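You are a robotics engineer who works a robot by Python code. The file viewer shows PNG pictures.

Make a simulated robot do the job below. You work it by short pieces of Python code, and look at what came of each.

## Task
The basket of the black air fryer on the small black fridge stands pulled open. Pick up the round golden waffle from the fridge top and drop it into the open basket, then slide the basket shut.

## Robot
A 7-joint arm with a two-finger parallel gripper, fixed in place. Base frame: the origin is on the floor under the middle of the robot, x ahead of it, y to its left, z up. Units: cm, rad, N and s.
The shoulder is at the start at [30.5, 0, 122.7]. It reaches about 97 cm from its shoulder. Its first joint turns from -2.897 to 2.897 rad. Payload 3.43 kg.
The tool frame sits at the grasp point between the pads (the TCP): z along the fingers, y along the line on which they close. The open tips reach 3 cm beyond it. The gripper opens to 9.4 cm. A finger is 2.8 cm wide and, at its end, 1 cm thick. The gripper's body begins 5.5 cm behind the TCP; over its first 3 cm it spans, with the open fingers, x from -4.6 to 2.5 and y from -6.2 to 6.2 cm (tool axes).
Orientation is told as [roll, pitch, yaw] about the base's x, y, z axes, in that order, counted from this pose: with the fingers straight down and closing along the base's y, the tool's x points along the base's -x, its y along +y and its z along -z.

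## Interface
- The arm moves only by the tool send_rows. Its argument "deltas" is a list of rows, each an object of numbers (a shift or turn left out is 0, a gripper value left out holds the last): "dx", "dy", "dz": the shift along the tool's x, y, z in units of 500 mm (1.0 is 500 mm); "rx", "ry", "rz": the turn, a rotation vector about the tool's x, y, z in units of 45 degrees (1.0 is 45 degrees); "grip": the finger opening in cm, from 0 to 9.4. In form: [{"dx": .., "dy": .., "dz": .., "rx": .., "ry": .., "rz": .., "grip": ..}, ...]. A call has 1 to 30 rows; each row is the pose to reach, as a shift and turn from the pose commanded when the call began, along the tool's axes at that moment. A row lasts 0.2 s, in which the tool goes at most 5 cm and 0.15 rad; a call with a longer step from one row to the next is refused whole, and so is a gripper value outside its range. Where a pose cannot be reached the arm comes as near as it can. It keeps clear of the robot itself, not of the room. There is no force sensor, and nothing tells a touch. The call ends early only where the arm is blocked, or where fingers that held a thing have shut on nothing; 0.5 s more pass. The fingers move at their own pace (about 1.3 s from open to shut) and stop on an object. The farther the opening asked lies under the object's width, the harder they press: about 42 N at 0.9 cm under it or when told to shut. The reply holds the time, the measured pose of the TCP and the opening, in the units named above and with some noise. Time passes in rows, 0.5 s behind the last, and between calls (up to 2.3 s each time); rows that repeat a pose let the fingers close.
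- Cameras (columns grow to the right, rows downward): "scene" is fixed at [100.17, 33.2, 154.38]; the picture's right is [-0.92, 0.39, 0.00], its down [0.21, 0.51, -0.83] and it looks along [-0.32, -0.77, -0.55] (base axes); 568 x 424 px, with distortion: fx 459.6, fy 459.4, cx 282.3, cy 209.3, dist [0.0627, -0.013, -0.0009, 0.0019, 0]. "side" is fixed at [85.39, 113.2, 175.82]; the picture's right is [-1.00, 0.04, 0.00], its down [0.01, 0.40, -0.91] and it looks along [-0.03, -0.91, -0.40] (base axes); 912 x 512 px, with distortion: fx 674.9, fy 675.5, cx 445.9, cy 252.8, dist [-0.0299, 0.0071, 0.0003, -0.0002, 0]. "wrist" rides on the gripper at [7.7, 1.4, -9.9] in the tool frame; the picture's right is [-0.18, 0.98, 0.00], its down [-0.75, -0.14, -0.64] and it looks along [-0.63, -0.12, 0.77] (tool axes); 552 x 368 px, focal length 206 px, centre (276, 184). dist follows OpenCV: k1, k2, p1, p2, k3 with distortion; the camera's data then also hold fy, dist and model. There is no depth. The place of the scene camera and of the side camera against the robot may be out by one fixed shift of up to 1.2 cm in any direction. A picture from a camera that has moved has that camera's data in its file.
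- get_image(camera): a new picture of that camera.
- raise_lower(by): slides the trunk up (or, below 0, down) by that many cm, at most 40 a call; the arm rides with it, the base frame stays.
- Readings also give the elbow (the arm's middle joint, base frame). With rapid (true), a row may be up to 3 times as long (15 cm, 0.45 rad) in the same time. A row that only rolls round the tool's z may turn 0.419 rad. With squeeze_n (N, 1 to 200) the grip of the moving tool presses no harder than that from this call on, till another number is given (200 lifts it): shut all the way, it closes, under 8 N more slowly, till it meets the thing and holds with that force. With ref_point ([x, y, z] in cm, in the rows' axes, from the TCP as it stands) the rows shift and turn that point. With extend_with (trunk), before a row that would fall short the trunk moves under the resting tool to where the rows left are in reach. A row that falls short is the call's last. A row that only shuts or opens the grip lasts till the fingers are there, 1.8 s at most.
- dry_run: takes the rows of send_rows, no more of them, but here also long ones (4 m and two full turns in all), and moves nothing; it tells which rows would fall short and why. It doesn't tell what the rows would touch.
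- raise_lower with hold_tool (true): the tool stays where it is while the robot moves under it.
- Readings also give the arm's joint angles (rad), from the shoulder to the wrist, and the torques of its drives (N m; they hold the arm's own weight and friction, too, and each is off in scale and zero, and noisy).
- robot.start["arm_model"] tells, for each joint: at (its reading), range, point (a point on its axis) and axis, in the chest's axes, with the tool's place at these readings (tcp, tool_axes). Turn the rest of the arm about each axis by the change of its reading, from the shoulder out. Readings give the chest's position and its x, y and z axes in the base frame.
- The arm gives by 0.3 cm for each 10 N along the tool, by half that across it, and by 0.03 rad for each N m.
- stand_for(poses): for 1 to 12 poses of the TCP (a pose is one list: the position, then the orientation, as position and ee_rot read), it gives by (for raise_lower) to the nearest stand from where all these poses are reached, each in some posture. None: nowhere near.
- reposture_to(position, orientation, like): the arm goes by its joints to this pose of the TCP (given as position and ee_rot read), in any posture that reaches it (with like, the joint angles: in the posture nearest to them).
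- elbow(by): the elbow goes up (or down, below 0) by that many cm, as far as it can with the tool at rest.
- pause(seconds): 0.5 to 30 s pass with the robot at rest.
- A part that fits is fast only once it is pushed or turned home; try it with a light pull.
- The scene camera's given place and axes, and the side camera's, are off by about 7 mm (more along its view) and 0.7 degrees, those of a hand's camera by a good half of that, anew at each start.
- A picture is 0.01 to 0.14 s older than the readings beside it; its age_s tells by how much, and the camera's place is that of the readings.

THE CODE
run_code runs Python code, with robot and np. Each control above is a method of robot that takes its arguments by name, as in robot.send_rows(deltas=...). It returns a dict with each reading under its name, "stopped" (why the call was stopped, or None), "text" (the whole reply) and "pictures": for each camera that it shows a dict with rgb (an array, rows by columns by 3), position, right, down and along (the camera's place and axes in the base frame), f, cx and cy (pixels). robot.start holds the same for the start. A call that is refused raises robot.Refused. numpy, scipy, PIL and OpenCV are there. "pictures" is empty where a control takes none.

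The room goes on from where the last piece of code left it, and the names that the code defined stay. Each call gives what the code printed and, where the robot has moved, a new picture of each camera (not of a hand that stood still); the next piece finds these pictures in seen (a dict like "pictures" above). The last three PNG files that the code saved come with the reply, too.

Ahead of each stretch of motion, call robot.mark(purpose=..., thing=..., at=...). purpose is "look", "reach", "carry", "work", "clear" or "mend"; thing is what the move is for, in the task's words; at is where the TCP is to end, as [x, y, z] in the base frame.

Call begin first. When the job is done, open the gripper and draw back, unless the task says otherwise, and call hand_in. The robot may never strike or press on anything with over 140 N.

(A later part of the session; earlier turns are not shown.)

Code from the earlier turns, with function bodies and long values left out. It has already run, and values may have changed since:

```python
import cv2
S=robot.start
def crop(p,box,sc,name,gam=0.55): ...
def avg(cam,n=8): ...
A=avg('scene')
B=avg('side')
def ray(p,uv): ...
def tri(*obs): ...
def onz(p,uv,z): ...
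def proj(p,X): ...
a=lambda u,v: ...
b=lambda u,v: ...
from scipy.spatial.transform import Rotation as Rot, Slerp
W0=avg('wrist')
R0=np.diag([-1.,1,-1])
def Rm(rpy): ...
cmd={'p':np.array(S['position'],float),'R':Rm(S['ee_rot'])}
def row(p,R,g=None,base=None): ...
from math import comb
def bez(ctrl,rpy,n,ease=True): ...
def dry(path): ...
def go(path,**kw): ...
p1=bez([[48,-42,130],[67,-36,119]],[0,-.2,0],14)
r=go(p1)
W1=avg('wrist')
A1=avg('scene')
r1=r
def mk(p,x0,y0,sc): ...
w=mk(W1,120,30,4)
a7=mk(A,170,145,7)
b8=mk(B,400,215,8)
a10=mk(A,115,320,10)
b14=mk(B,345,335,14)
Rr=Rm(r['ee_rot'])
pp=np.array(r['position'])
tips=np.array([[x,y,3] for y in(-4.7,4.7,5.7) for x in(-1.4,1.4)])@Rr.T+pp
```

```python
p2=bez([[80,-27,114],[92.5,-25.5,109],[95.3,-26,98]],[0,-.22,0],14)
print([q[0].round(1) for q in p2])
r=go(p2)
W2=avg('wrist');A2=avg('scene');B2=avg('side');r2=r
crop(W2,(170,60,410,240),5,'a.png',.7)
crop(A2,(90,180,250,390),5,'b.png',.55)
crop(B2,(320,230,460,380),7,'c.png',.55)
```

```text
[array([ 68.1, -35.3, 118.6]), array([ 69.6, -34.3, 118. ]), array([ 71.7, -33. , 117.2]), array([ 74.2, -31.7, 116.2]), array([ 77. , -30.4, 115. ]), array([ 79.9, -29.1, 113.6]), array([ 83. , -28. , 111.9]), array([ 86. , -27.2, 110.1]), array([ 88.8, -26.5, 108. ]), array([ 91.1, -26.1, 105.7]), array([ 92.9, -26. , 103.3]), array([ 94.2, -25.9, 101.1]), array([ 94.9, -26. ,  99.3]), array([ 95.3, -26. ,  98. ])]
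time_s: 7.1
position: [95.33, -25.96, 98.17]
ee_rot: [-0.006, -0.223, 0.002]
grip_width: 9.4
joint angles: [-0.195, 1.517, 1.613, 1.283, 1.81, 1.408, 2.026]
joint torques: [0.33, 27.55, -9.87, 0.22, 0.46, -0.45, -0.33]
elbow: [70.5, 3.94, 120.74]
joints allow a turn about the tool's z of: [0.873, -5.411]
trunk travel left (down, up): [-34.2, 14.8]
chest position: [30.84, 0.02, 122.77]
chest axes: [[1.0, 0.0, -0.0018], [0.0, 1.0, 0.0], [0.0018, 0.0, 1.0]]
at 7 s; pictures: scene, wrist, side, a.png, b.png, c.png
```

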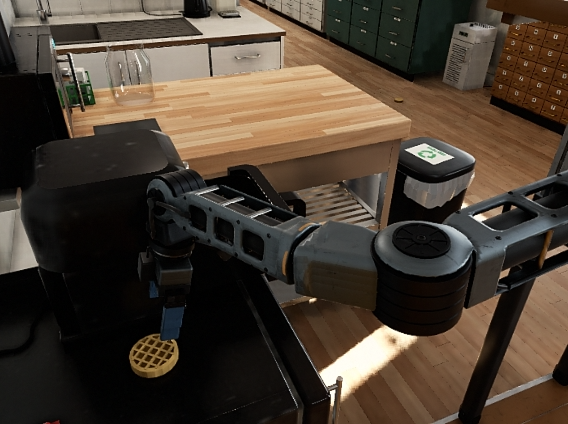

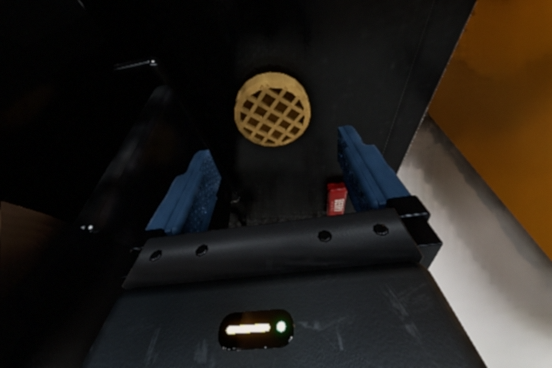

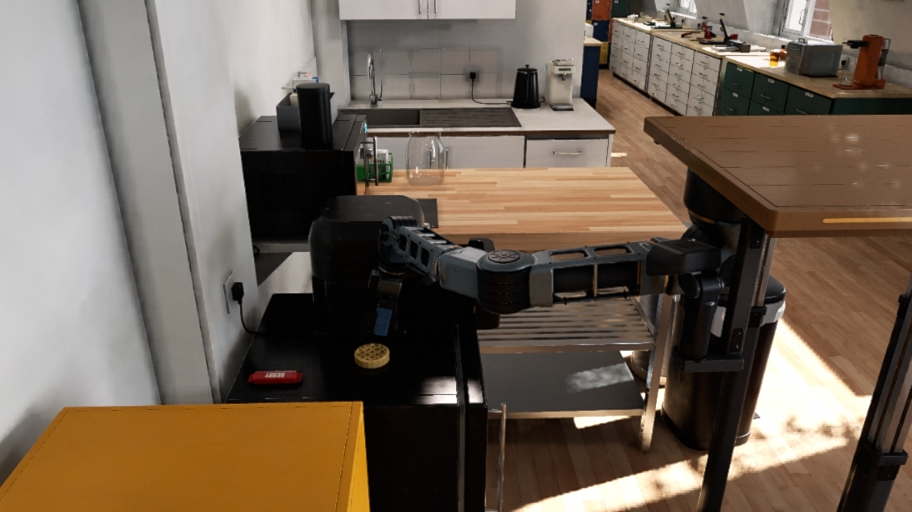

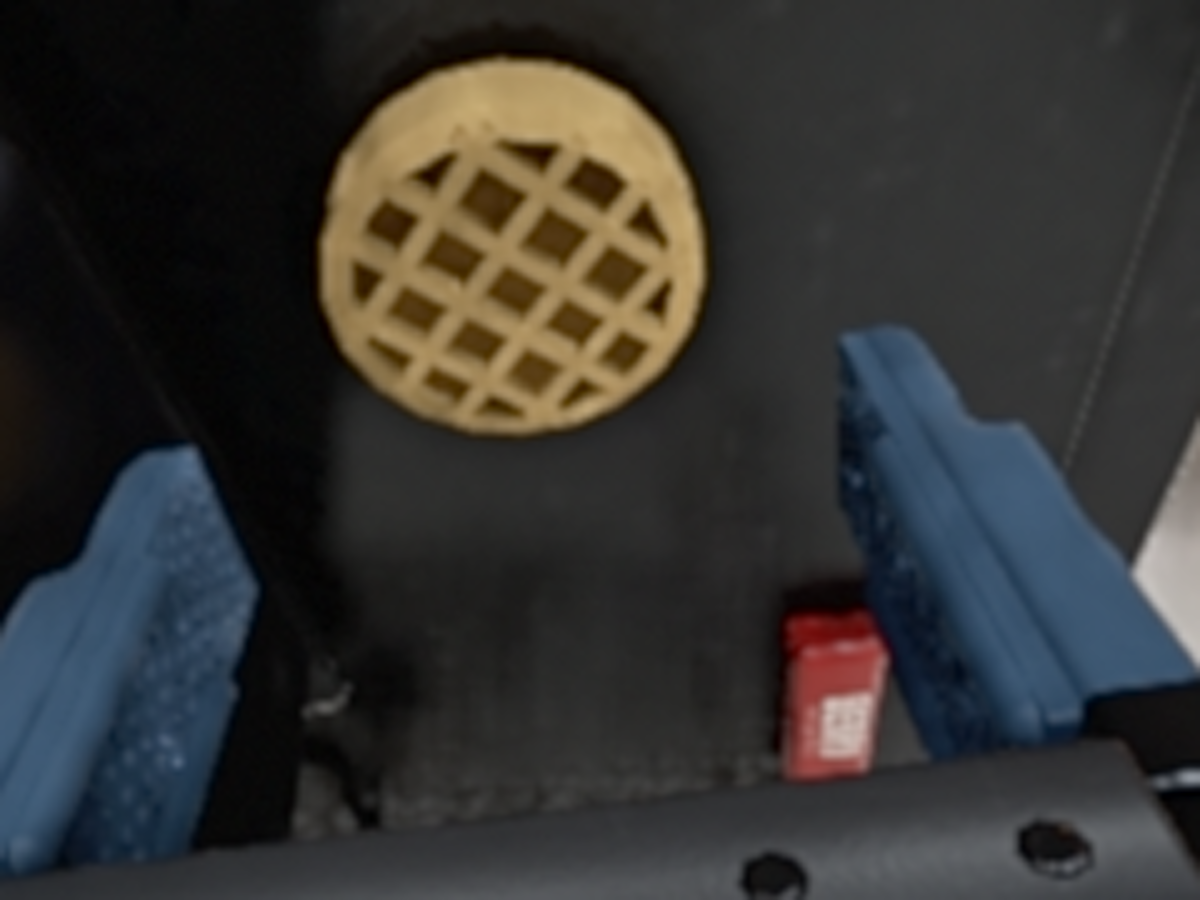

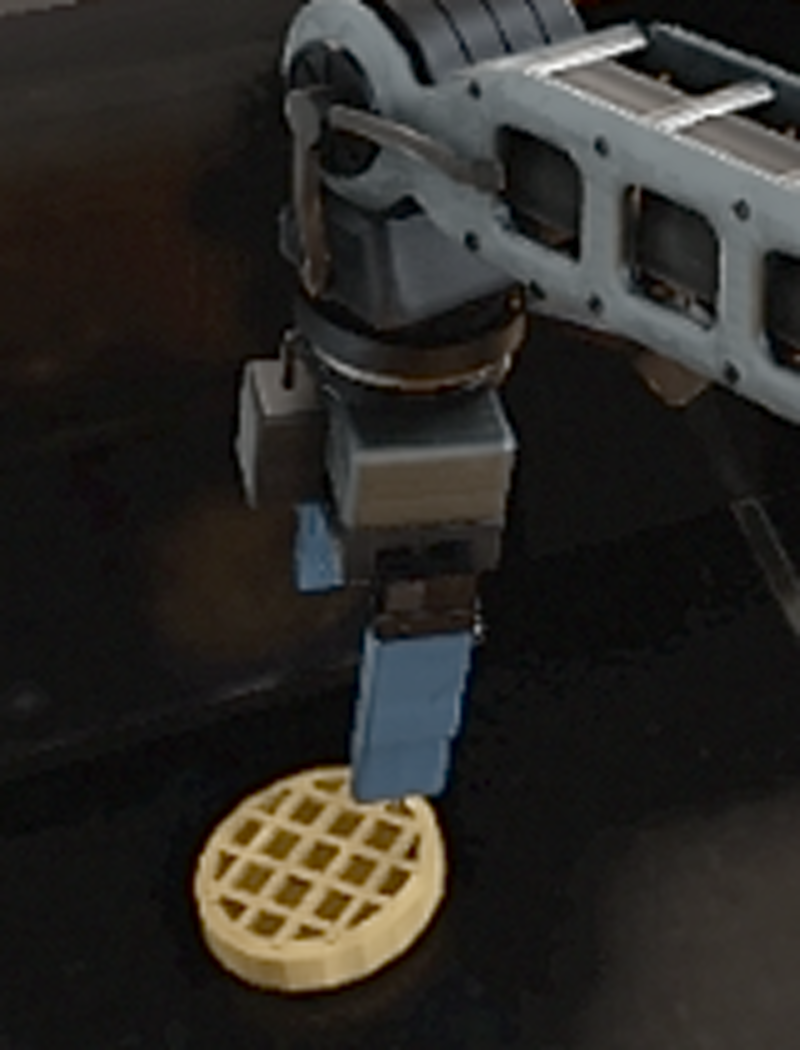

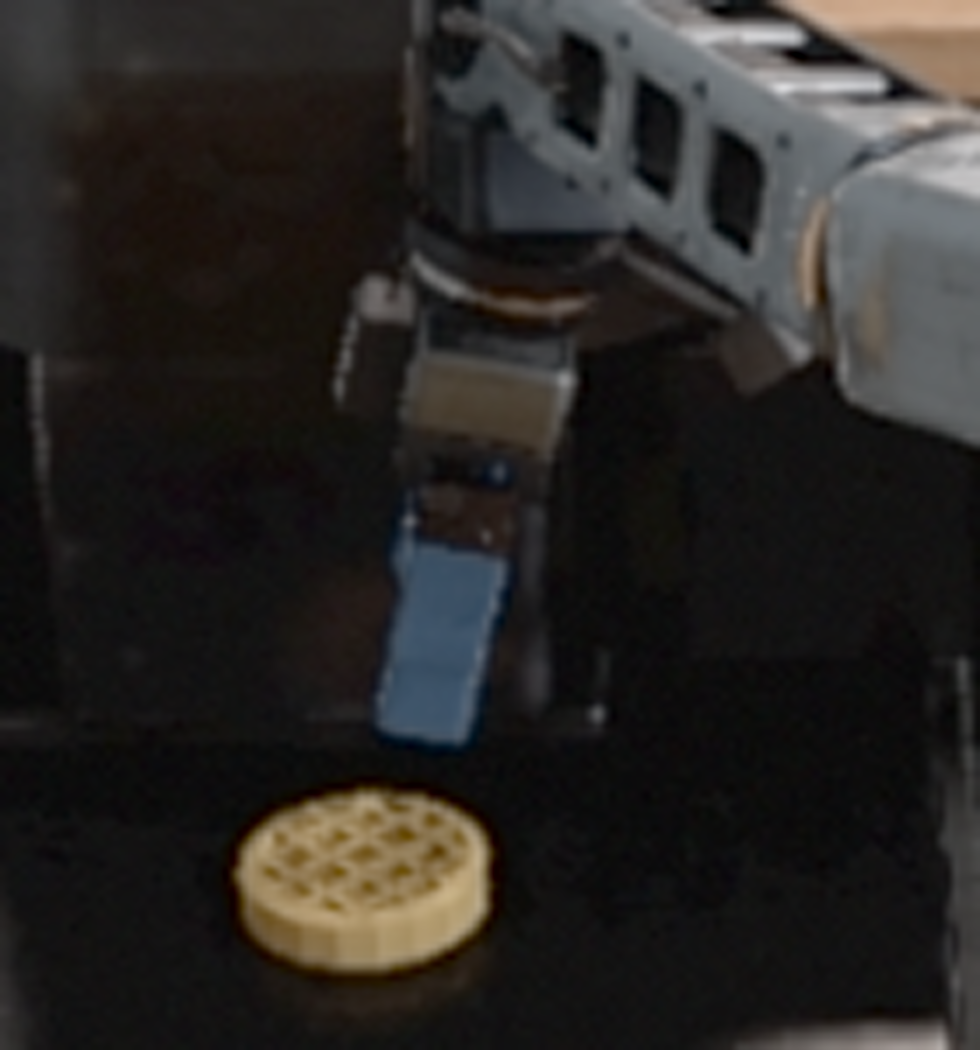

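```python
from scipy.optimize import least_squares
def adj(p,v):
    q=dict(p);M=np.stack([p['right'],p['down'],p['along']],1)
    q['position']=np.array(p['position'])+M@v[:3];M=M@Rot.from_rotvec(v[3:6]).as_matrix()
    q['right'],q['down'],q['along']=M.T;return q
def T(r,x): return Rm(r['ee_rot'])@np.array(x,float)+np.array(r['position'])
w2=mk(W2,170,60,5);a2=mk(A2,90,180,5);b2=mk(B2,320,230,7);a1=mk(A1,260,60,8);w5=mk(W1,70,0,5);b4=mk(B,520,20,4)
def kind(p): return 0 if abs(p['f']-459.6)<1 else (1 if p['f']>600 else 2)
known=[(w2(196,445),T(r2,[1.35,-4.7,3])),(w2(260,590),T(r2,[-1.35,-4.7,3])),(w2(838,335),T(r2,[1.35,4.7,3])),(w2(840,502),T(r2,[-1.35,4.7,3])),
 (a2(398,799),T(r2,[0,5.4,3])),(b2(422,744),T(r2,[0,5.3,3])),(a2(298,591),T(r2,[-1.4,-4.7,3])),
 (a1(196,657),T(r1,[0,-4.7,3])),(a1(385,853),T(r1,[0,5.4,3])),(b4(621,573),T(S,[0,5.2,3])),(b4(563,526),T(S,[0,-4.7,3]))]
pts={'waf':[w(815,503),a10(385,316),b14(378,241),w2(515,290)],
 'nc':[w5(1080,563),a7(690,583),b8(602,525)],
 'nci':[w5(1000,572),a7(660,541),b8(599,486)],
 'fc':[w5(228,714),a7(403,163),b8(553,190)],
 'knob':[w(500,685),a(600,235),b(661,211)],
 'base':[(W2,(153,63)),a(557,587),b2(598,714),w(650,445)]}
def contour(p,box):
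    a=p['rgb'][box[1]:box[3],box[0]:box[2]].astype(np.float32)
    s=cv2.resize(a[...,0],None,fx=8,fy=8,interpolation=cv2.INTER_CUBIC)
    m=(s>70).astype(np.uint8);c=max(cv2.findContours(m,cv2.RETR_EXTERNAL,cv2.CHAIN_APPROX_NONE)[0],key=cv2.contourArea)[:,0]
    c=c[np.linspace(0,len(c)-1,30).astype(int)]
    return (c+.5)/8-.5+box[:2]
cons=[(W2,contour(W2,(225,62,320,155))),(A,contour(A,(120,325,190,385))),(B,contour(B,(348,338,398,372)))]
th=np.linspace(0,2*np.pi,90,endpoint=False)
from scipy.spatial import ConvexHull
names=list(pts)
def res(v,show=False):
    C=v[:18].reshape(3,6);X=v[20:].reshape(-1,3);rad,h=v[18:20];o=[]
    for i,s in enumerate((1,1,.5)): o+=list(C[i,:3]/(np.array([.8,.8,1.1])*s))+list(C[i,3:]/(.012*s))
    for (p,uv),x in known:
        e=proj(adj(p,C[kind(p)]),x)[0]-uv;o+=list(e/.8)
        if show:print('k',e.round(1))
    for n,x in zip(names,X):
        for p,uv in pts[n]:
            e=proj(adj(p,C[kind(p)]),x)[0]-uv;o+=list(e/(1.5 if n in('knob','base') else .7))
            if show:print(n,e.round(1))
    cy=np.array([X[0]+[rad*np.cos(t),rad*np.sin(t),-z] for z in(0,h) for t in th])
    for p,c in cons:
        H=ConvexHull(proj(adj(p,C[kind(p)]),cy)).equations
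        e=(c@H[:,:2].T+H[:,2]).max(1);o+=list(e/1.0)
        if show:print('c',e.mean().round(2),e.std().round(2))
    return np.array(o)
v0=np.r_[np.zeros(18),4.2,1.8,np.concatenate([tri(*pts[n])[0] for n in names])]
so=least_squares(res,v0,x_scale='jac');v=so.x;res(v,True);C=v[:18].reshape(3,6)
print(C.round(3),v[18:20]);sd=np.sqrt(np.diag(np.linalg.inv(so.jac.T@so.jac)))
for n,x,s in zip(names,v[20:].reshape(-1,3),sd[20:].reshape(-1,3)):print(n,x.round(2),s.round(2))
print('waffle in tool',Rm(r2['ee_rot']).T@(v[20:23]-r2['position']))
```

```text
k [-0.2  0.7]
k [-0.2 -0.2]
k [0.5 0.2]
k [-0.2 -0.9]
k [-0.5 -0.6]
k [-0.2 -1. ]
k [0.  0.3]
k [0.7 1. ]
k [ 0.1 -0.3]
k [-0.4  0.1]
k [0.3 0.4]
waf [0.3 1. ]
waf [ 0.9 -0. ]
waf [0.7 0.7]
waf [-0.1 -0.4]
nc [ 0.2 -0.4]
nc [-0.6 -0. ]
nc [ 0.1 -0.3]
nci [0.  0.1]
nci [-0.1 -0.3]
nci [0.1 0.5]
fc [ 0.1 -0.5]
fc [-0.  -0.2]
fc [-0.5 -0.5]
knob [0.1 0. ]
knob [-0.3 -0.9]
knob [0.3 1.2]
base [-1.8 -0.3]
base [-2.   0.4]
base [-1.3  1.5]
base [ 4.  -0.4]
c 0.12 0.28
c -0.05 0.92
c -0.24 0.92
[[ 0.525  0.015  0.395 -0.     0.008 -0.009]
 [ 0.233  0.241  0.977 -0.006 -0.004  0.003]
 [-0.167 -0.067 -0.511 -0.003  0.009  0.005]] [4.14637969 1.42113165]
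waf [ 98.46 -26.3   86.98] [0.08 0.06 0.13]
nc [ 73.3  -34.51 101.83] [0.1  0.11 0.14]
nci [ 73.21 -36.81 101.81] [0.1  0.12 0.14]
fc [ 73.2  -61.14 101.69] [0.14 0.29 0.23]
knob [ 83.94 -43.34 108.5 ] [0.22 0.27 0.24]
base [ 91.12 -35.73  86.55] [0.15 0.26 0.37]
waffle in tool [-0.57588334 -0.27293375 11.60279939]
at 7 s; pictures: none, as the robot has not moved
```

```python
def contour(p,box,t=55):
    a=p['rgb'][box[1]:box[3],box[0]:box[2]].astype(np.float32)
    s=cv2.resize(a[...,0],None,fx=8,fy=8,interpolation=cv2.INTER_CUBIC)
    m=(s>t).astype(np.uint8);c=max(cv2.findContours(m,cv2.RETR_EXTERNAL,cv2.CHAIN_APPROX_NONE)[0],key=cv2.contourArea)
    m[:]=0;cv2.fillConvexPoly(m,cv2.convexHull(c),1);c=cv2.findContours(m,cv2.RETR_EXTERNAL,cv2.CHAIN_APPROX_NONE)[0][0][:,0]
    c=c[np.linspace(0,len(c)-1,30).astype(int)]
    return (c+.5)/8-.5+box[:2]
cons=[(W2,contour(W2,(225,62,320,155),75)),(A,contour(A,(120,325,190,385),55)),(B,contour(B,(348,338,398,372),50))]
pts['base']=pts['base'][:3]
so=least_squares(res,v,x_scale='jac');v=so.x;res(v,True);C=v[:18].reshape(3,6)
print(C.round(3),v[18:20]);sd=np.sqrt(np.diag(np.linalg.inv(so.jac.T@so.jac)))
for n,x,s in zip(names,v[20:].reshape(-1,3),sd[20:].reshape(-1,3)):print(n,x.round(2),s.round(2))
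print('waffle in tool',Rm(r2['ee_rot']).T@(v[20:23]-r2['position']))
cc=lambda o:(adj(o[0],C[kind(o[0])]),o[1])
print('front outer',[onz(*cc(w5(*q)),101.8) for q in[(200,485),(560,408),(880,343)]])
print('front inner',[onz(*cc(w5(*q)),101.8) for q in[(280,585),(600,520),(880,460)]])
print('head lower front edge',[onz(*cc(w5(*q)),102) for q in[(770,903),(950,878)]])
print('handle',tri(cc(w5(585,352)),cc(b8(790,432))),tri(cc(w5(473,90)),cc(b8(925,435)),cc(a7(890,378))))
for z in(99.5,100,100.5):print(z,[onz(*cc(w5(*q)),z) for q in[(585,352),(470,382),(473,90),(330,120)]])
def ony(p,uv,y):
    o,r=ray(p,uv);return (o+r*(y-o[1])/r[1]).round(2)
print('handle side',[ony(*cc(b8(*q)),-46.3) for q in[(810,432),(925,435),(990,510),(985,590),(930,645),(815,660)]])
print('basket wall',[ony(*cc(b8(*q)),-37.3) for q in[(150,518),(550,515),(150,880),(400,872),(90,700)]])
print('W2 pose',W2['position'],T(r2,[7.7,1.4,-9.9]))
```

```text
k [0.  0.8]
k [ 0.1 -0.2]
k [0.3 0.2]
k [-0.3 -0.9]
k [-0.4 -0.7]
k [-0.2 -1.2]
k [0.1 0.3]
k [0.8 0.9]
k [ 0.2 -0.4]
k [-0.3  0.2]
k [0.4 0.4]
waf [0.6 0.9]
waf [0.4 0.2]
waf [0.2 0.5]
waf [-0.2  0.2]
nc [ 0.2 -0.5]
nc [-0.6 -0. ]
nc [ 0.  -0.5]
nci [ 0.1 -0. ]
nci [-0.1 -0.3]
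nci [0.1 0.4]
fc [ 0.2 -0.6]
fc [-0.1 -0.2]
fc [-0.5 -0.7]
knob [ 0.2 -0.2]
knob [-0.4 -0.9]
knob [0.3 0.9]
base [ 0.2 -0.4]
base [-0.5 -0.6]
base [-0.6 -0.1]
c -0.1 0.18
c 0.08 0.19
c 0.14 0.25
[[ 0.596  0.013  0.418 -0.     0.007 -0.008]
 [ 0.188  0.182  0.967 -0.006 -0.004  0.002]
 [-0.115 -0.078 -0.552 -0.004  0.006  0.005]] [4.18114229 1.63772163]
waf [ 98.56 -26.34  86.93] [0.08 0.06 0.13]
nc [ 73.32 -34.54 101.79] [0.1  0.11 0.14]
nci [ 73.23 -36.84 101.77] [0.1  0.12 0.14]
fc [ 73.2  -61.34 101.58] [0.14 0.3  0.24]
knob [ 83.96 -43.4  108.47] [0.22 0.27 0.24]
base [ 90.89 -35.18  87.25] [0.16 0.32 0.46]
waffle in tool [-0.66123822 -0.317713   11.68228356]
front outer [array([ 66.6 , -56.29, 101.8 ]), array([ 66.6 , -46.45, 101.8 ]), array([ 66.68, -38.4 , 101.8 ])]
front inner [array([ 69.53, -56.44, 101.8 ]), array([ 69.5 , -46.97, 101.8 ]), array([ 69.4 , -39.22, 101.8 ])]
head lower front edge [array([ 85.33, -48.4 , 102.  ]), array([ 85.47, -41.3 , 102.  ])]
handle (array([ 66.34, -46.33,  99.08]), [0.1, 0.1]) (array([ 61.48, -46.37,  98.72]), [0.45, 0.32, 0.15])
99.5 [array([ 66.3, -46.2,  99.5]), array([ 66.41, -49.45,  99.5 ]), array([ 60.95, -45.83,  99.5 ]), array([ 60.85, -49.14,  99.5 ])]
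100 [array([ 66.14, -45.98, 100.  ]), array([ 66.24, -49.18, 100.  ]), array([ 60.88, -45.62, 100.  ]), array([ 60.78, -48.87, 100.  ])]
100.5 [array([ 65.97, -45.77, 100.5 ]), array([ 66.07, -48.91, 100.5 ]), array([ 60.8 , -45.41, 100.5 ]), array([ 60.71, -48.6 , 100.5 ])]
handle side [array([ 65.6 , -46.3 ,  99.02]), array([ 61.82, -46.3 ,  98.84]), array([ 59.56, -46.3 ,  96.06]), array([ 59.59, -46.3 ,  93.1 ]), array([ 61.35, -46.3 ,  91.08]), array([ 65.18, -46.3 ,  90.6 ])]
basket wall [array([ 87.11, -37.3 , 100.81]), array([ 74.72, -37.3 , 100.66]), array([ 87.37, -37.3 ,  87.94]), array([ 79.39, -37.3 ,  88.04]), array([ 89.12, -37.3 ,  94.48])]
W2 pose [ 85.53 -24.36 106.2 ] [ 85.63021465 -24.52002223 106.11359039]
at 7 s; pictures: none, as the robot has not moved
```

```python
robot.mark(purpose='reach',thing='round golden waffle',at=[98.0,-26.35,88.65])
r=go(bez([[96.7,-26.35,94.5],[97.3,-26.35,91.8],[98.0,-26.35,88.65]],[0,-.22,0],7))
W3=avg('wrist');A3=avg('scene');B3=avg('side');r3=r
crop(W3,(170,60,410,240),5,'a.png',.7)
crop(A3,(100,270,210,400),8,'b.png',.55)
crop(B3,(335,300,420,390),11,'c.png',.5)
```

```text
time_s: 9.2
position: [97.95, -26.27, 88.94]
ee_rot: [-0.006, -0.223, 0.004]
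grip_width: 9.4
joint angles: [-0.113, 1.401, 1.677, 1.07, 1.861, 1.271, 2.121]
joint torques: [0.49, 29.07, -8.93, 0.41, 0.37, -0.37, -0.27]
elbow: [70.38, 0.73, 115.73]
joints allow a turn about the tool's z of: [0.873, -5.585]
trunk travel left (down, up): [-34.2, 14.8]
chest position: [30.84, 0.01, 122.77]
chest axes: [[1.0, 0.0, -0.0018], [0.0, 1.0, 0.0001], [0.0018, -0.0001, 1.0]]
at 9 s; pictures: scene, wrist, side, a.png, b.png, c.png
```

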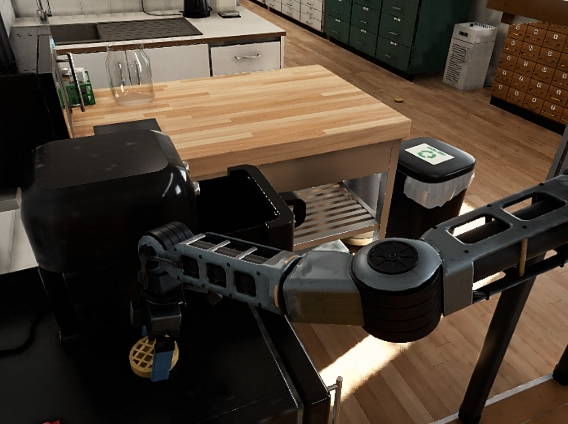

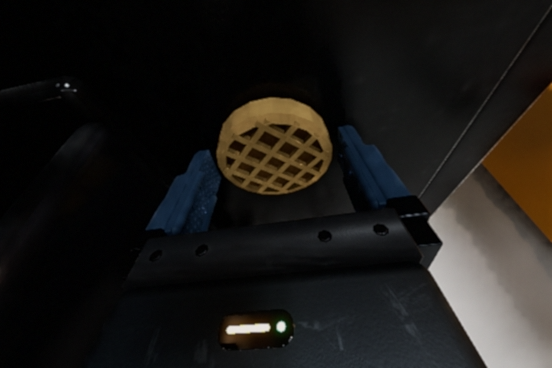

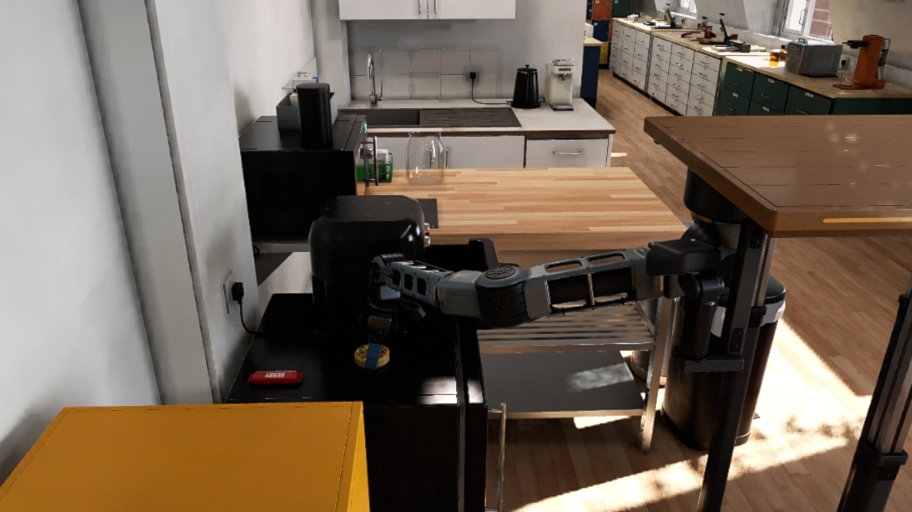

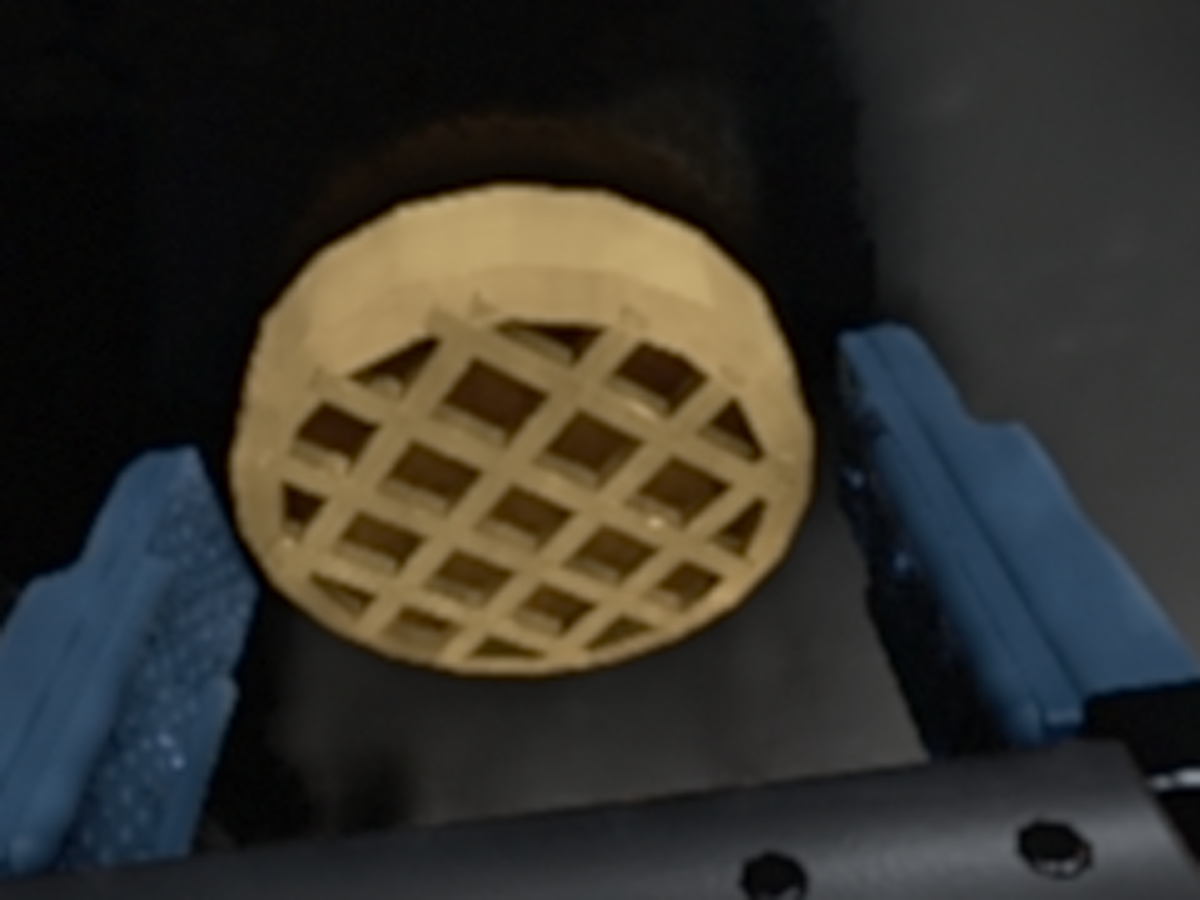

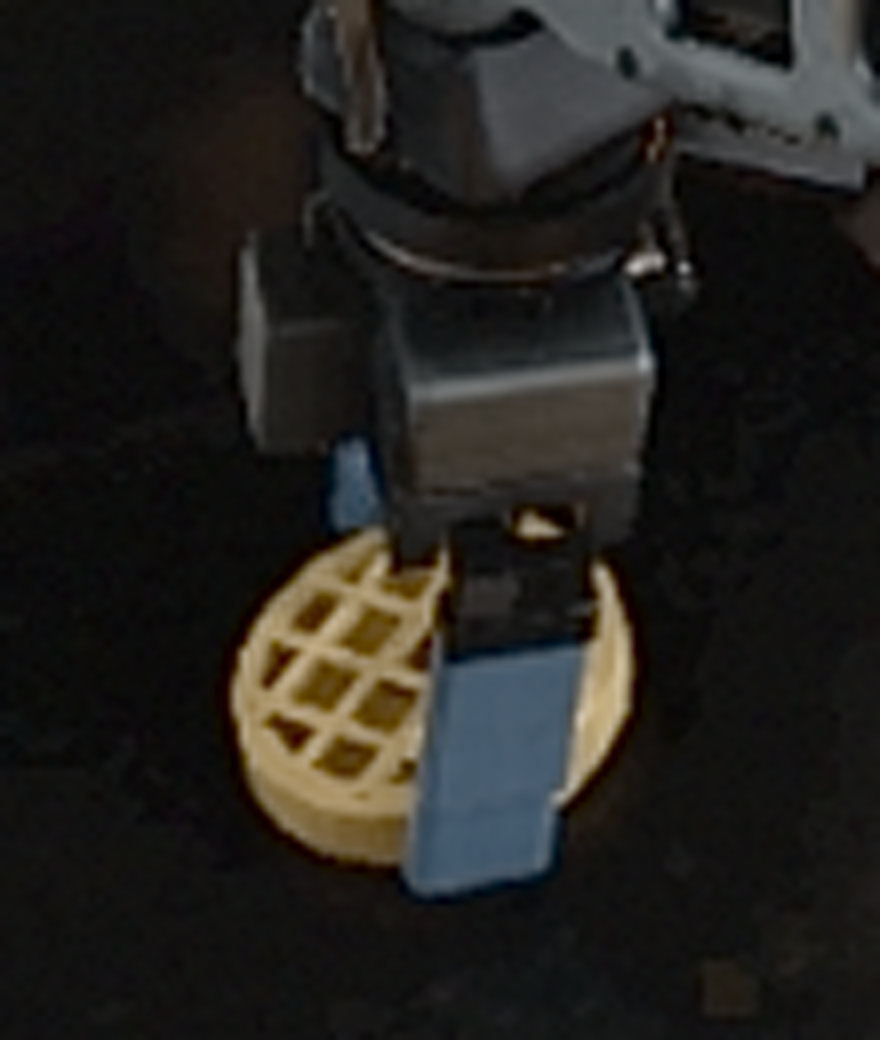

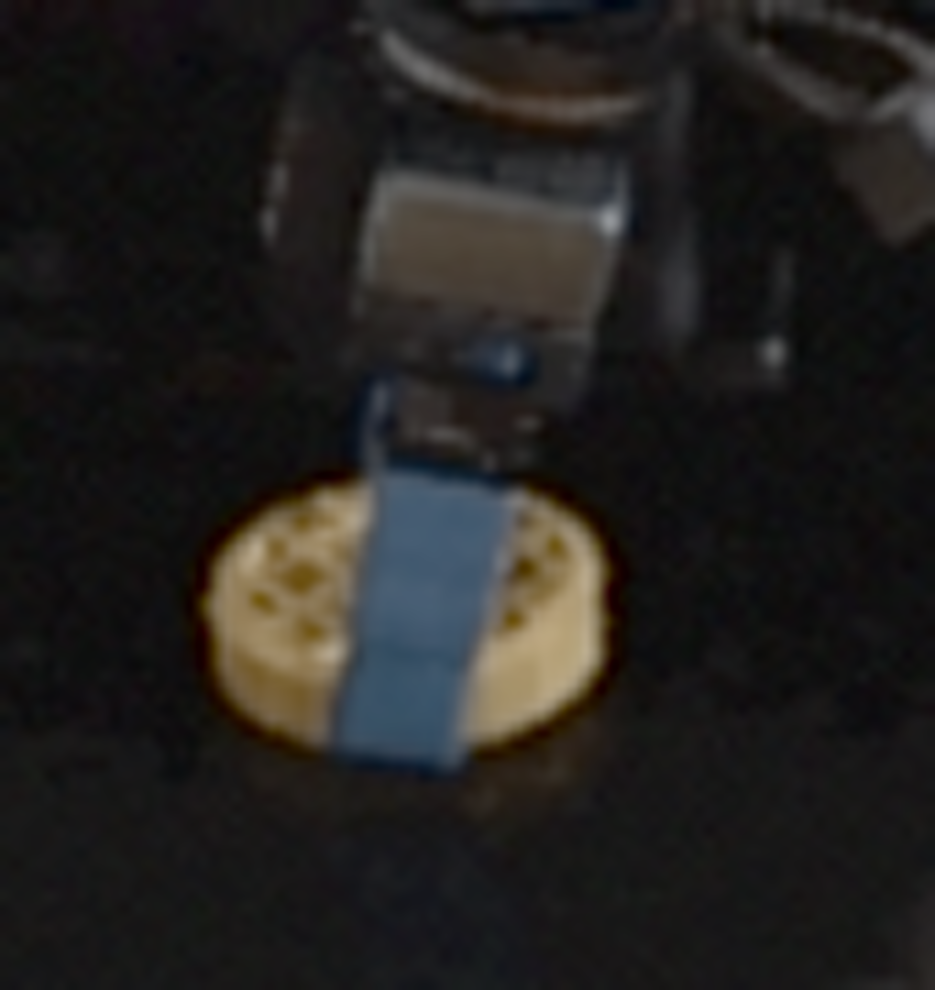

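```python
r=go([(cmd['p'],cmd['R'],0)],squeeze_n=15)
for q in[(755,398),(815,355),(720,345),(335,405),(360,280)]:
    X=ony(*cc(b2(*q)),-23.5);print(q,(Rm(r2['ee_rot']).T@(X-r2['position'])).round(1))
p4=bez([[96.5,-26,101],[86,-23,110],[76,-26,112],[76.6,-42,111],[76.6,-47.9,110],[76.6,-47.9,106.5]],[0,-.12,0],20)
print(np.array([q[0].round(1) for q in p4]));dry(p4+[(np.array([76.8,-47.9,95]),Rm([0,-.12,0]))])
```

```text
time_s: 14.9
position: [98.04, -26.37, 89.15]
ee_rot: [0.002, -0.223, 0.002]
grip_width: 4.3
joint angles: [-0.112, 1.398, 1.658, 1.068, 1.873, 1.29, 2.126]
joint torques: [0.74, 25.04, -7.25, 0.88, 0.16, -0.39, -0.28]
elbow: [70.44, 0.62, 115.59]
joints allow a turn about the tool's z of: [0.873, -5.585]
trunk travel left (down, up): [-34.2, 14.8]
chest position: [30.76, 0.0, 122.64]
chest axes: [[1.0, -0.0001, -0.0016], [0.0001, 1.0, -0.0001], [0.0016, 0.0001, 1.0]]
(755, 398) [ 8.5  2.4 -9.8]
(815, 355) [ 10.    2.4 -11.7]
(720, 345) [  7.    2.4 -11.4]
(335, 405) [-4.7  2.4 -6.8]
(360, 280) [ -4.7   2.4 -11.4]
[[ 97.8 -26.3  89.7]
 [ 97.5 -26.2  91.2]
 [ 97.  -26.1  93. ]
 [ 96.1 -25.9  95.1]
 [ 95.  -25.8  97.3]
 [ 93.5 -25.6  99.6]
 [ 91.6 -25.7 101.8]
 [ 89.4 -25.9 104. ]
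 [ 87.  -26.6 106. ]
 [ 84.6 -27.8 107.7]
 [ 82.3 -29.7 109. ]
 [ 80.4 -32.1 109.8]
 [ 78.9 -34.8 110.2]
 [ 77.9 -37.5 110.3]
 [ 77.3 -40.2 110.2]
 [ 76.9 -42.7 109.8]
 [ 76.7 -44.8 109.3]
 [ 76.6 -46.5 108.6]
 [ 76.6 -47.6 107.5]
 [ 76.6 -47.9 106.5]]
every row is in reach
at 15 s; pictures: scene, wrist, side
```

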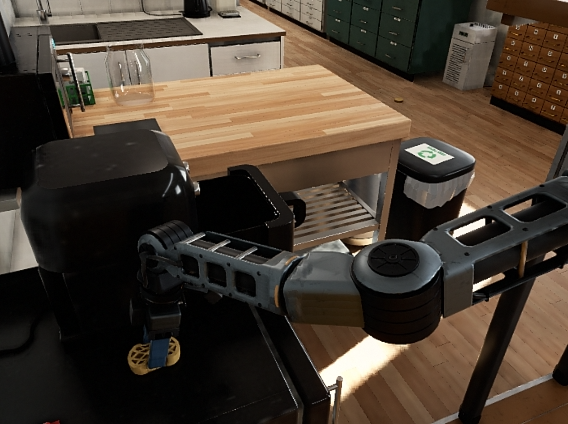

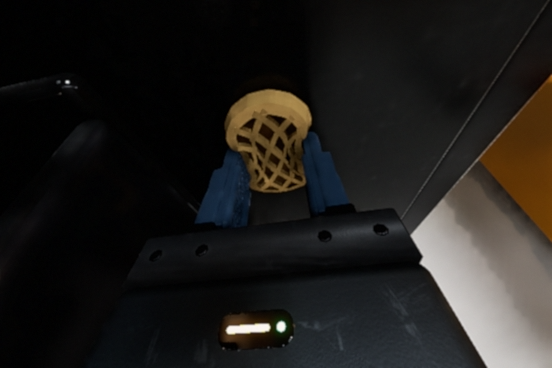

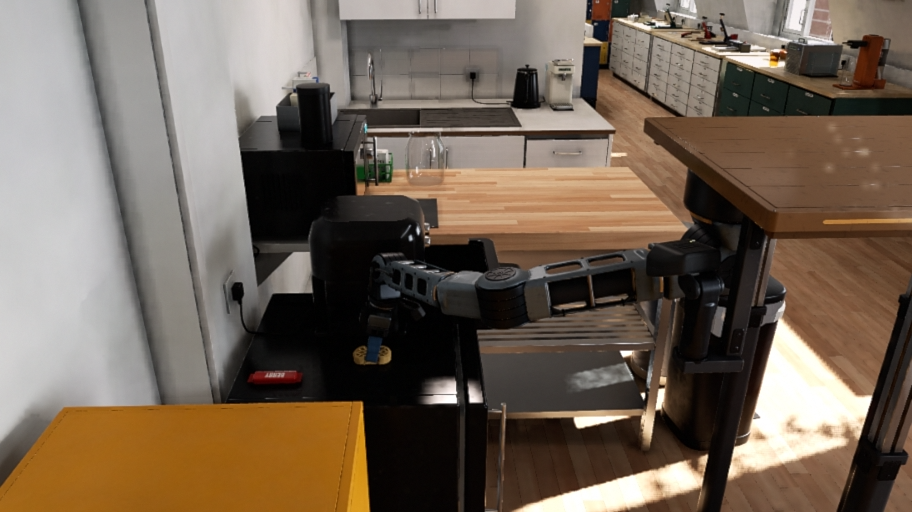

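```python
crop(seen['wrist'],(170,60,410,240),5,'a.png',.7)
crop(seen['scene'],(100,270,210,400),8,'b.png',.55)
crop(seen['side'],(335,300,420,390),11,'c.png',.5)
```

```text
at 15 s; pictures: a.png, b.png, c.png
```

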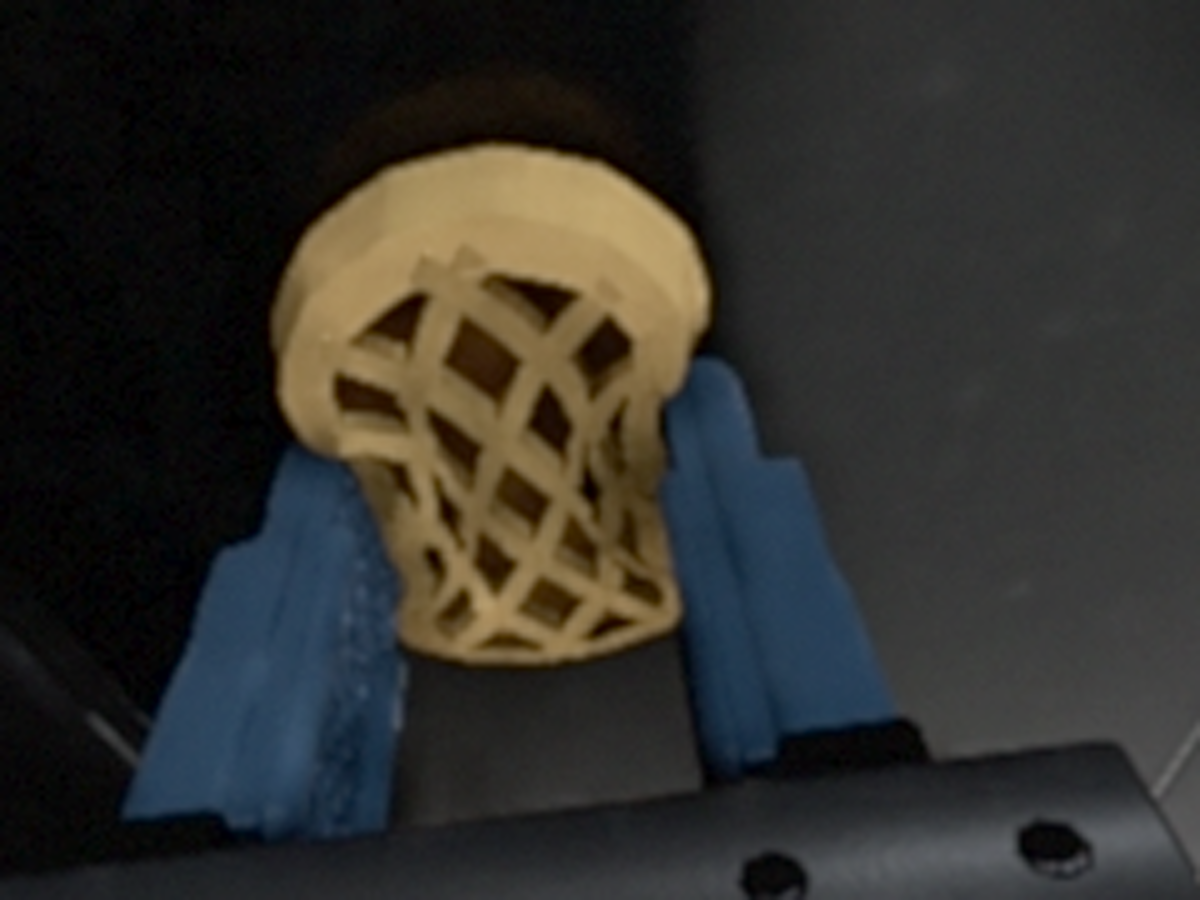

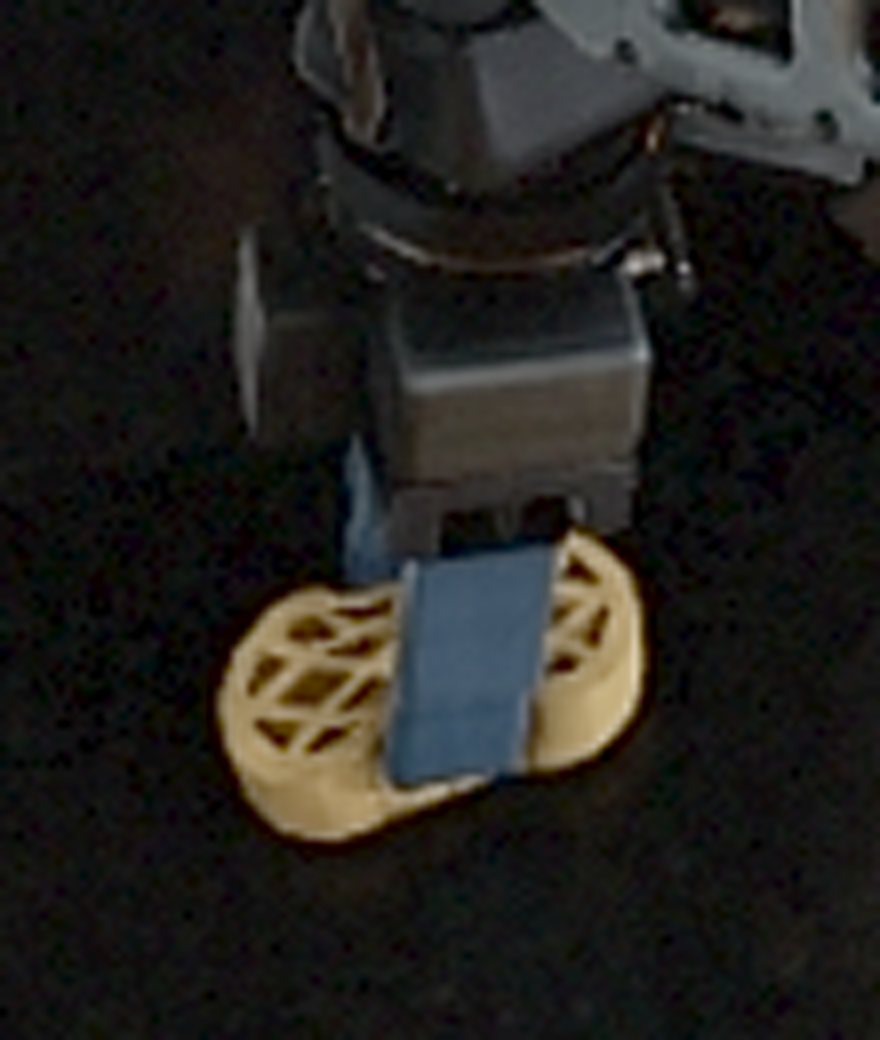

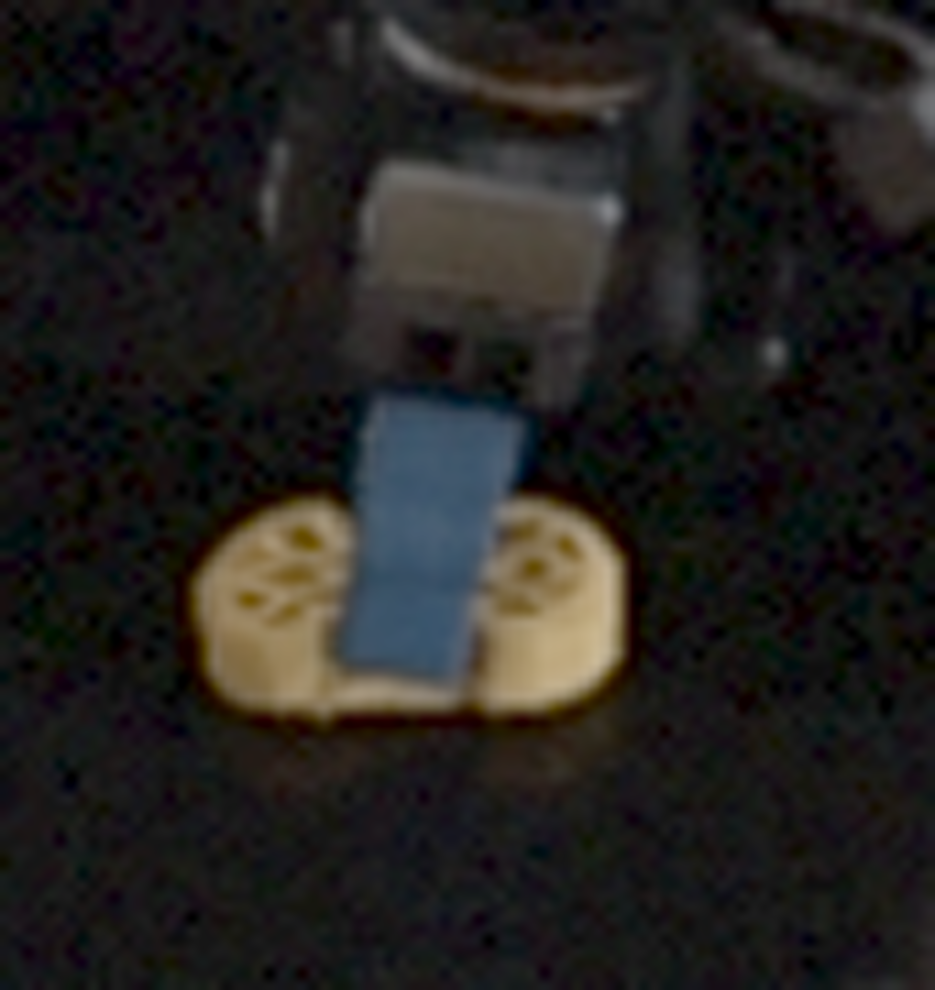

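```python
robot.mark(purpose='mend',thing='round golden waffle',at=[98.0,-26.35,88.65])
r=go([(cmd['p'],cmd['R'],6.4)])
crop(avg('wrist',3),(170,60,410,240),5,'a.png',.7)
crop(avg('side',4),(335,300,420,390),11,'c.png',.5)
```

```text
time_s: 15.9
position: [97.97, -26.34, 88.97]
ee_rot: [-0.001, -0.218, 0.0]
grip_width: 6.38
joint angles: [-0.11, 1.396, 1.66, 1.061, 1.871, 1.29, 2.129]
joint torques: [0.49, 28.09, -8.35, 0.12, 0.3, -0.27, -0.26]
elbow: [70.17, 0.51, 115.28]
joints allow a turn about the tool's z of: [0.873, -5.585]
trunk travel left (down, up): [-34.2, 14.8]
chest position: [30.78, -0.01, 122.62]
chest axes: [[1.0, 0.0, -0.0017], [0.0, 1.0, 0.0001], [0.0017, -0.0001, 1.0]]
at 16 s; pictures: scene, wrist, side, a.png, c.png
```

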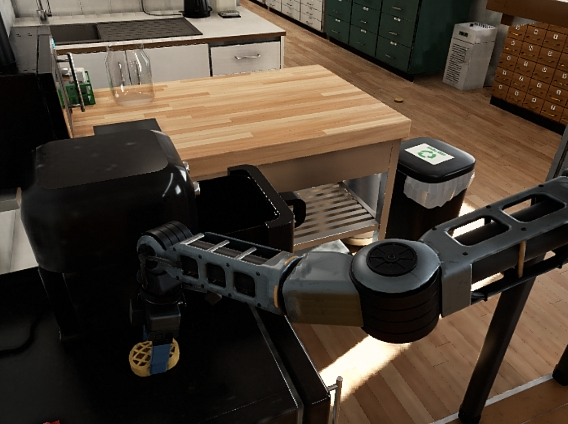

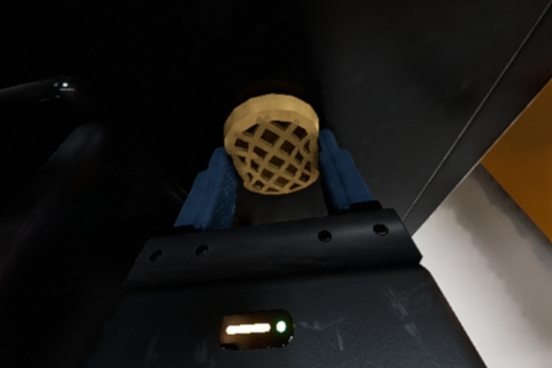

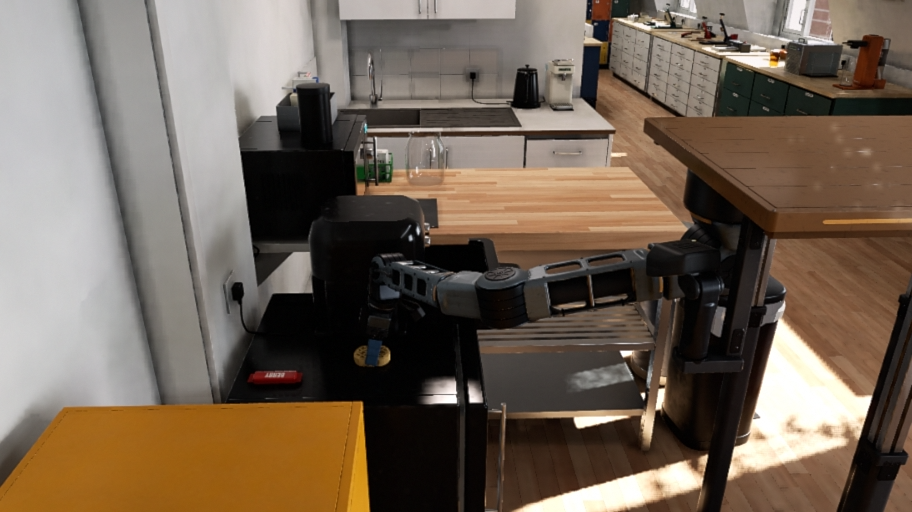

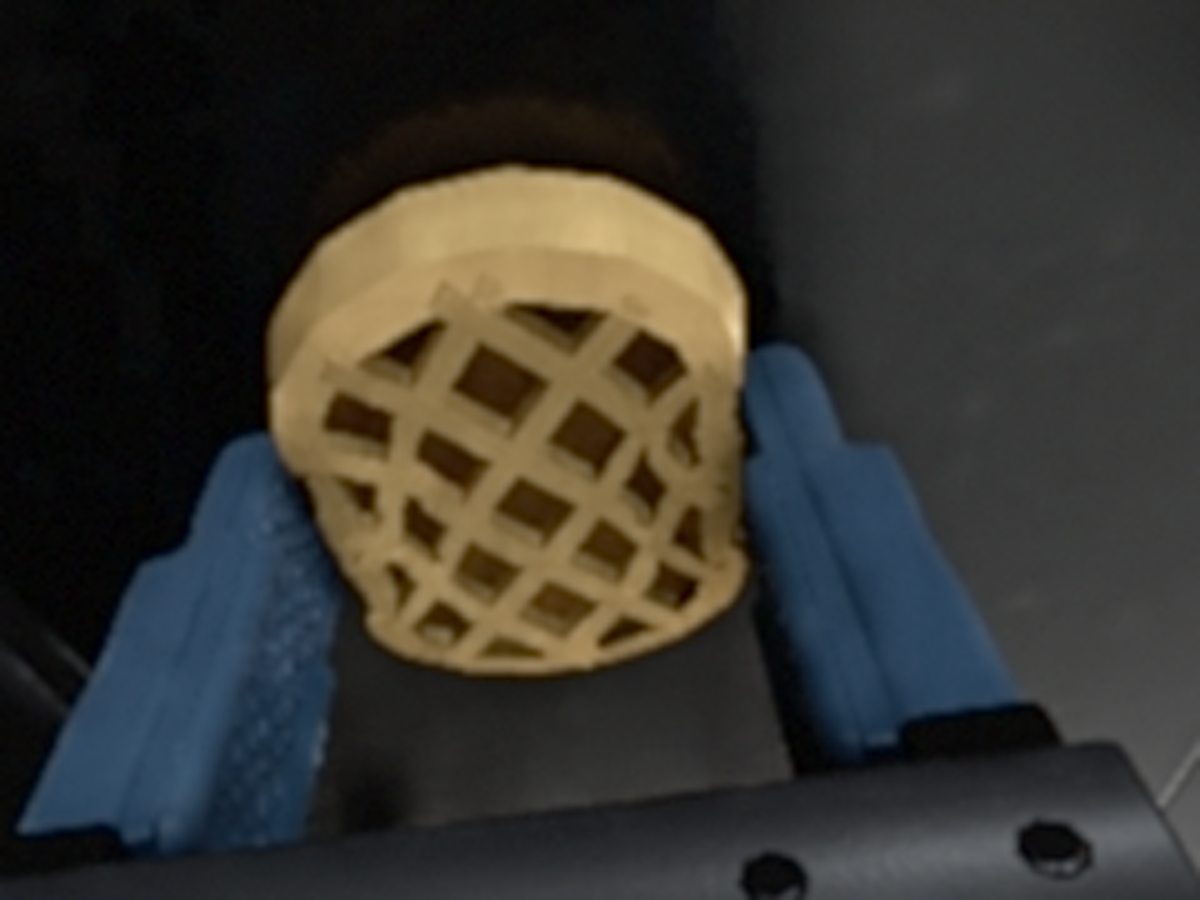

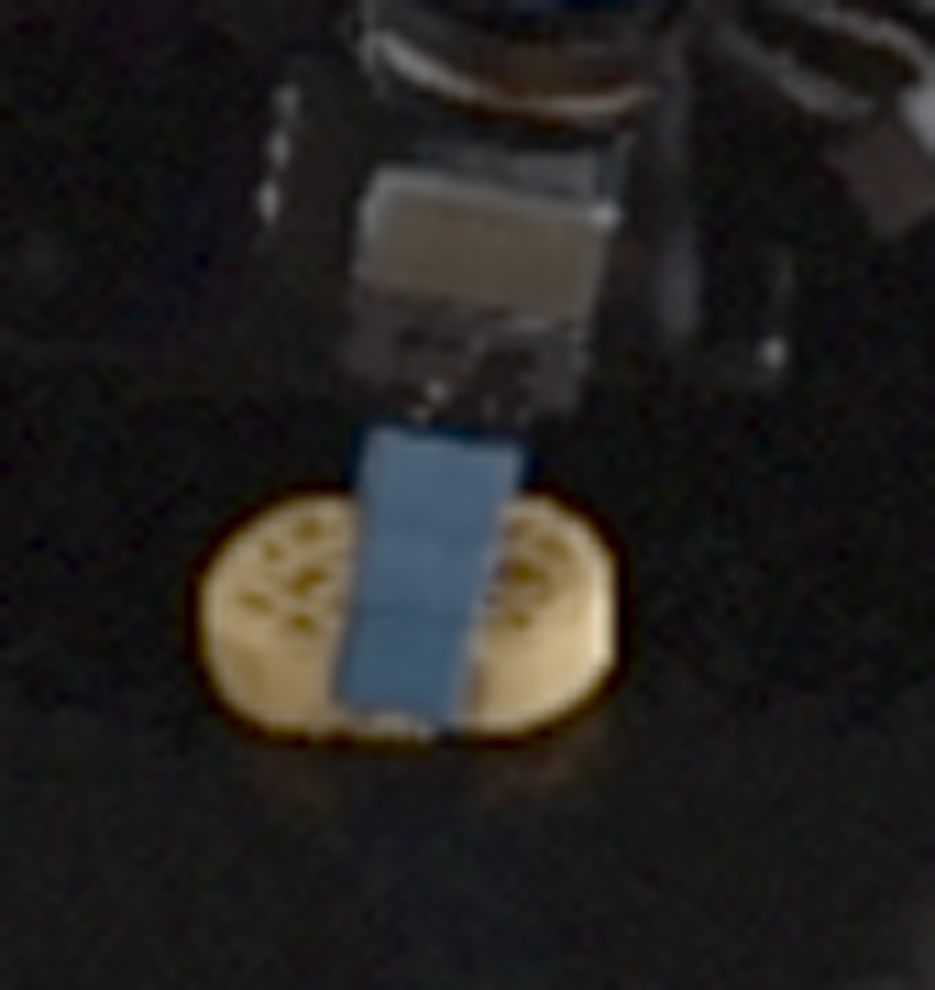

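```python
robot.mark(purpose='carry',thing='round golden waffle',at=[77.5,-47.9,94.8])
p4=bez([[96.5,-26,101],[85,-23,110],[74.5,-25,112],[76.6,-41,111],[76.8,-47.9,110],[76.8,-47.9,106]],[0,-.12,0],20)
r=go(p4)
W4=avg('wrist');A4=avg('scene');B4=avg('side');r4=r
crop(W4,(70,0,480,260),3,'a.png',.45)
crop(A4,(160,90,330,290),5,'b.png',.5)
crop(B4,(390,170,550,340),6,'c.png',.5)
```

```text
time_s: 21.0
position: [76.73, -47.94, 106.23]
ee_rot: [0.002, -0.124, -0.003]
grip_width: 6.38
joint angles: [0.211, 1.625, 1.539, 1.328, 1.651, 1.611, 1.607]
joint torques: [0.24, 27.33, -10.13, -0.17, 0.19, -0.27, -0.21]
elbow: [69.06, -12.27, 125.27]
joints allow a turn about the tool's z of: [1.396, -4.712]
trunk travel left (down, up): [-34.2, 14.8]
chest position: [30.58, -0.16, 122.64]
chest axes: [[1.0, 0.0, -0.0017], [0.0, 1.0, 0.0005], [0.0017, -0.0005, 1.0]]
at 21 s; pictures: scene, wrist, side, a.png, b.png, c.png
```

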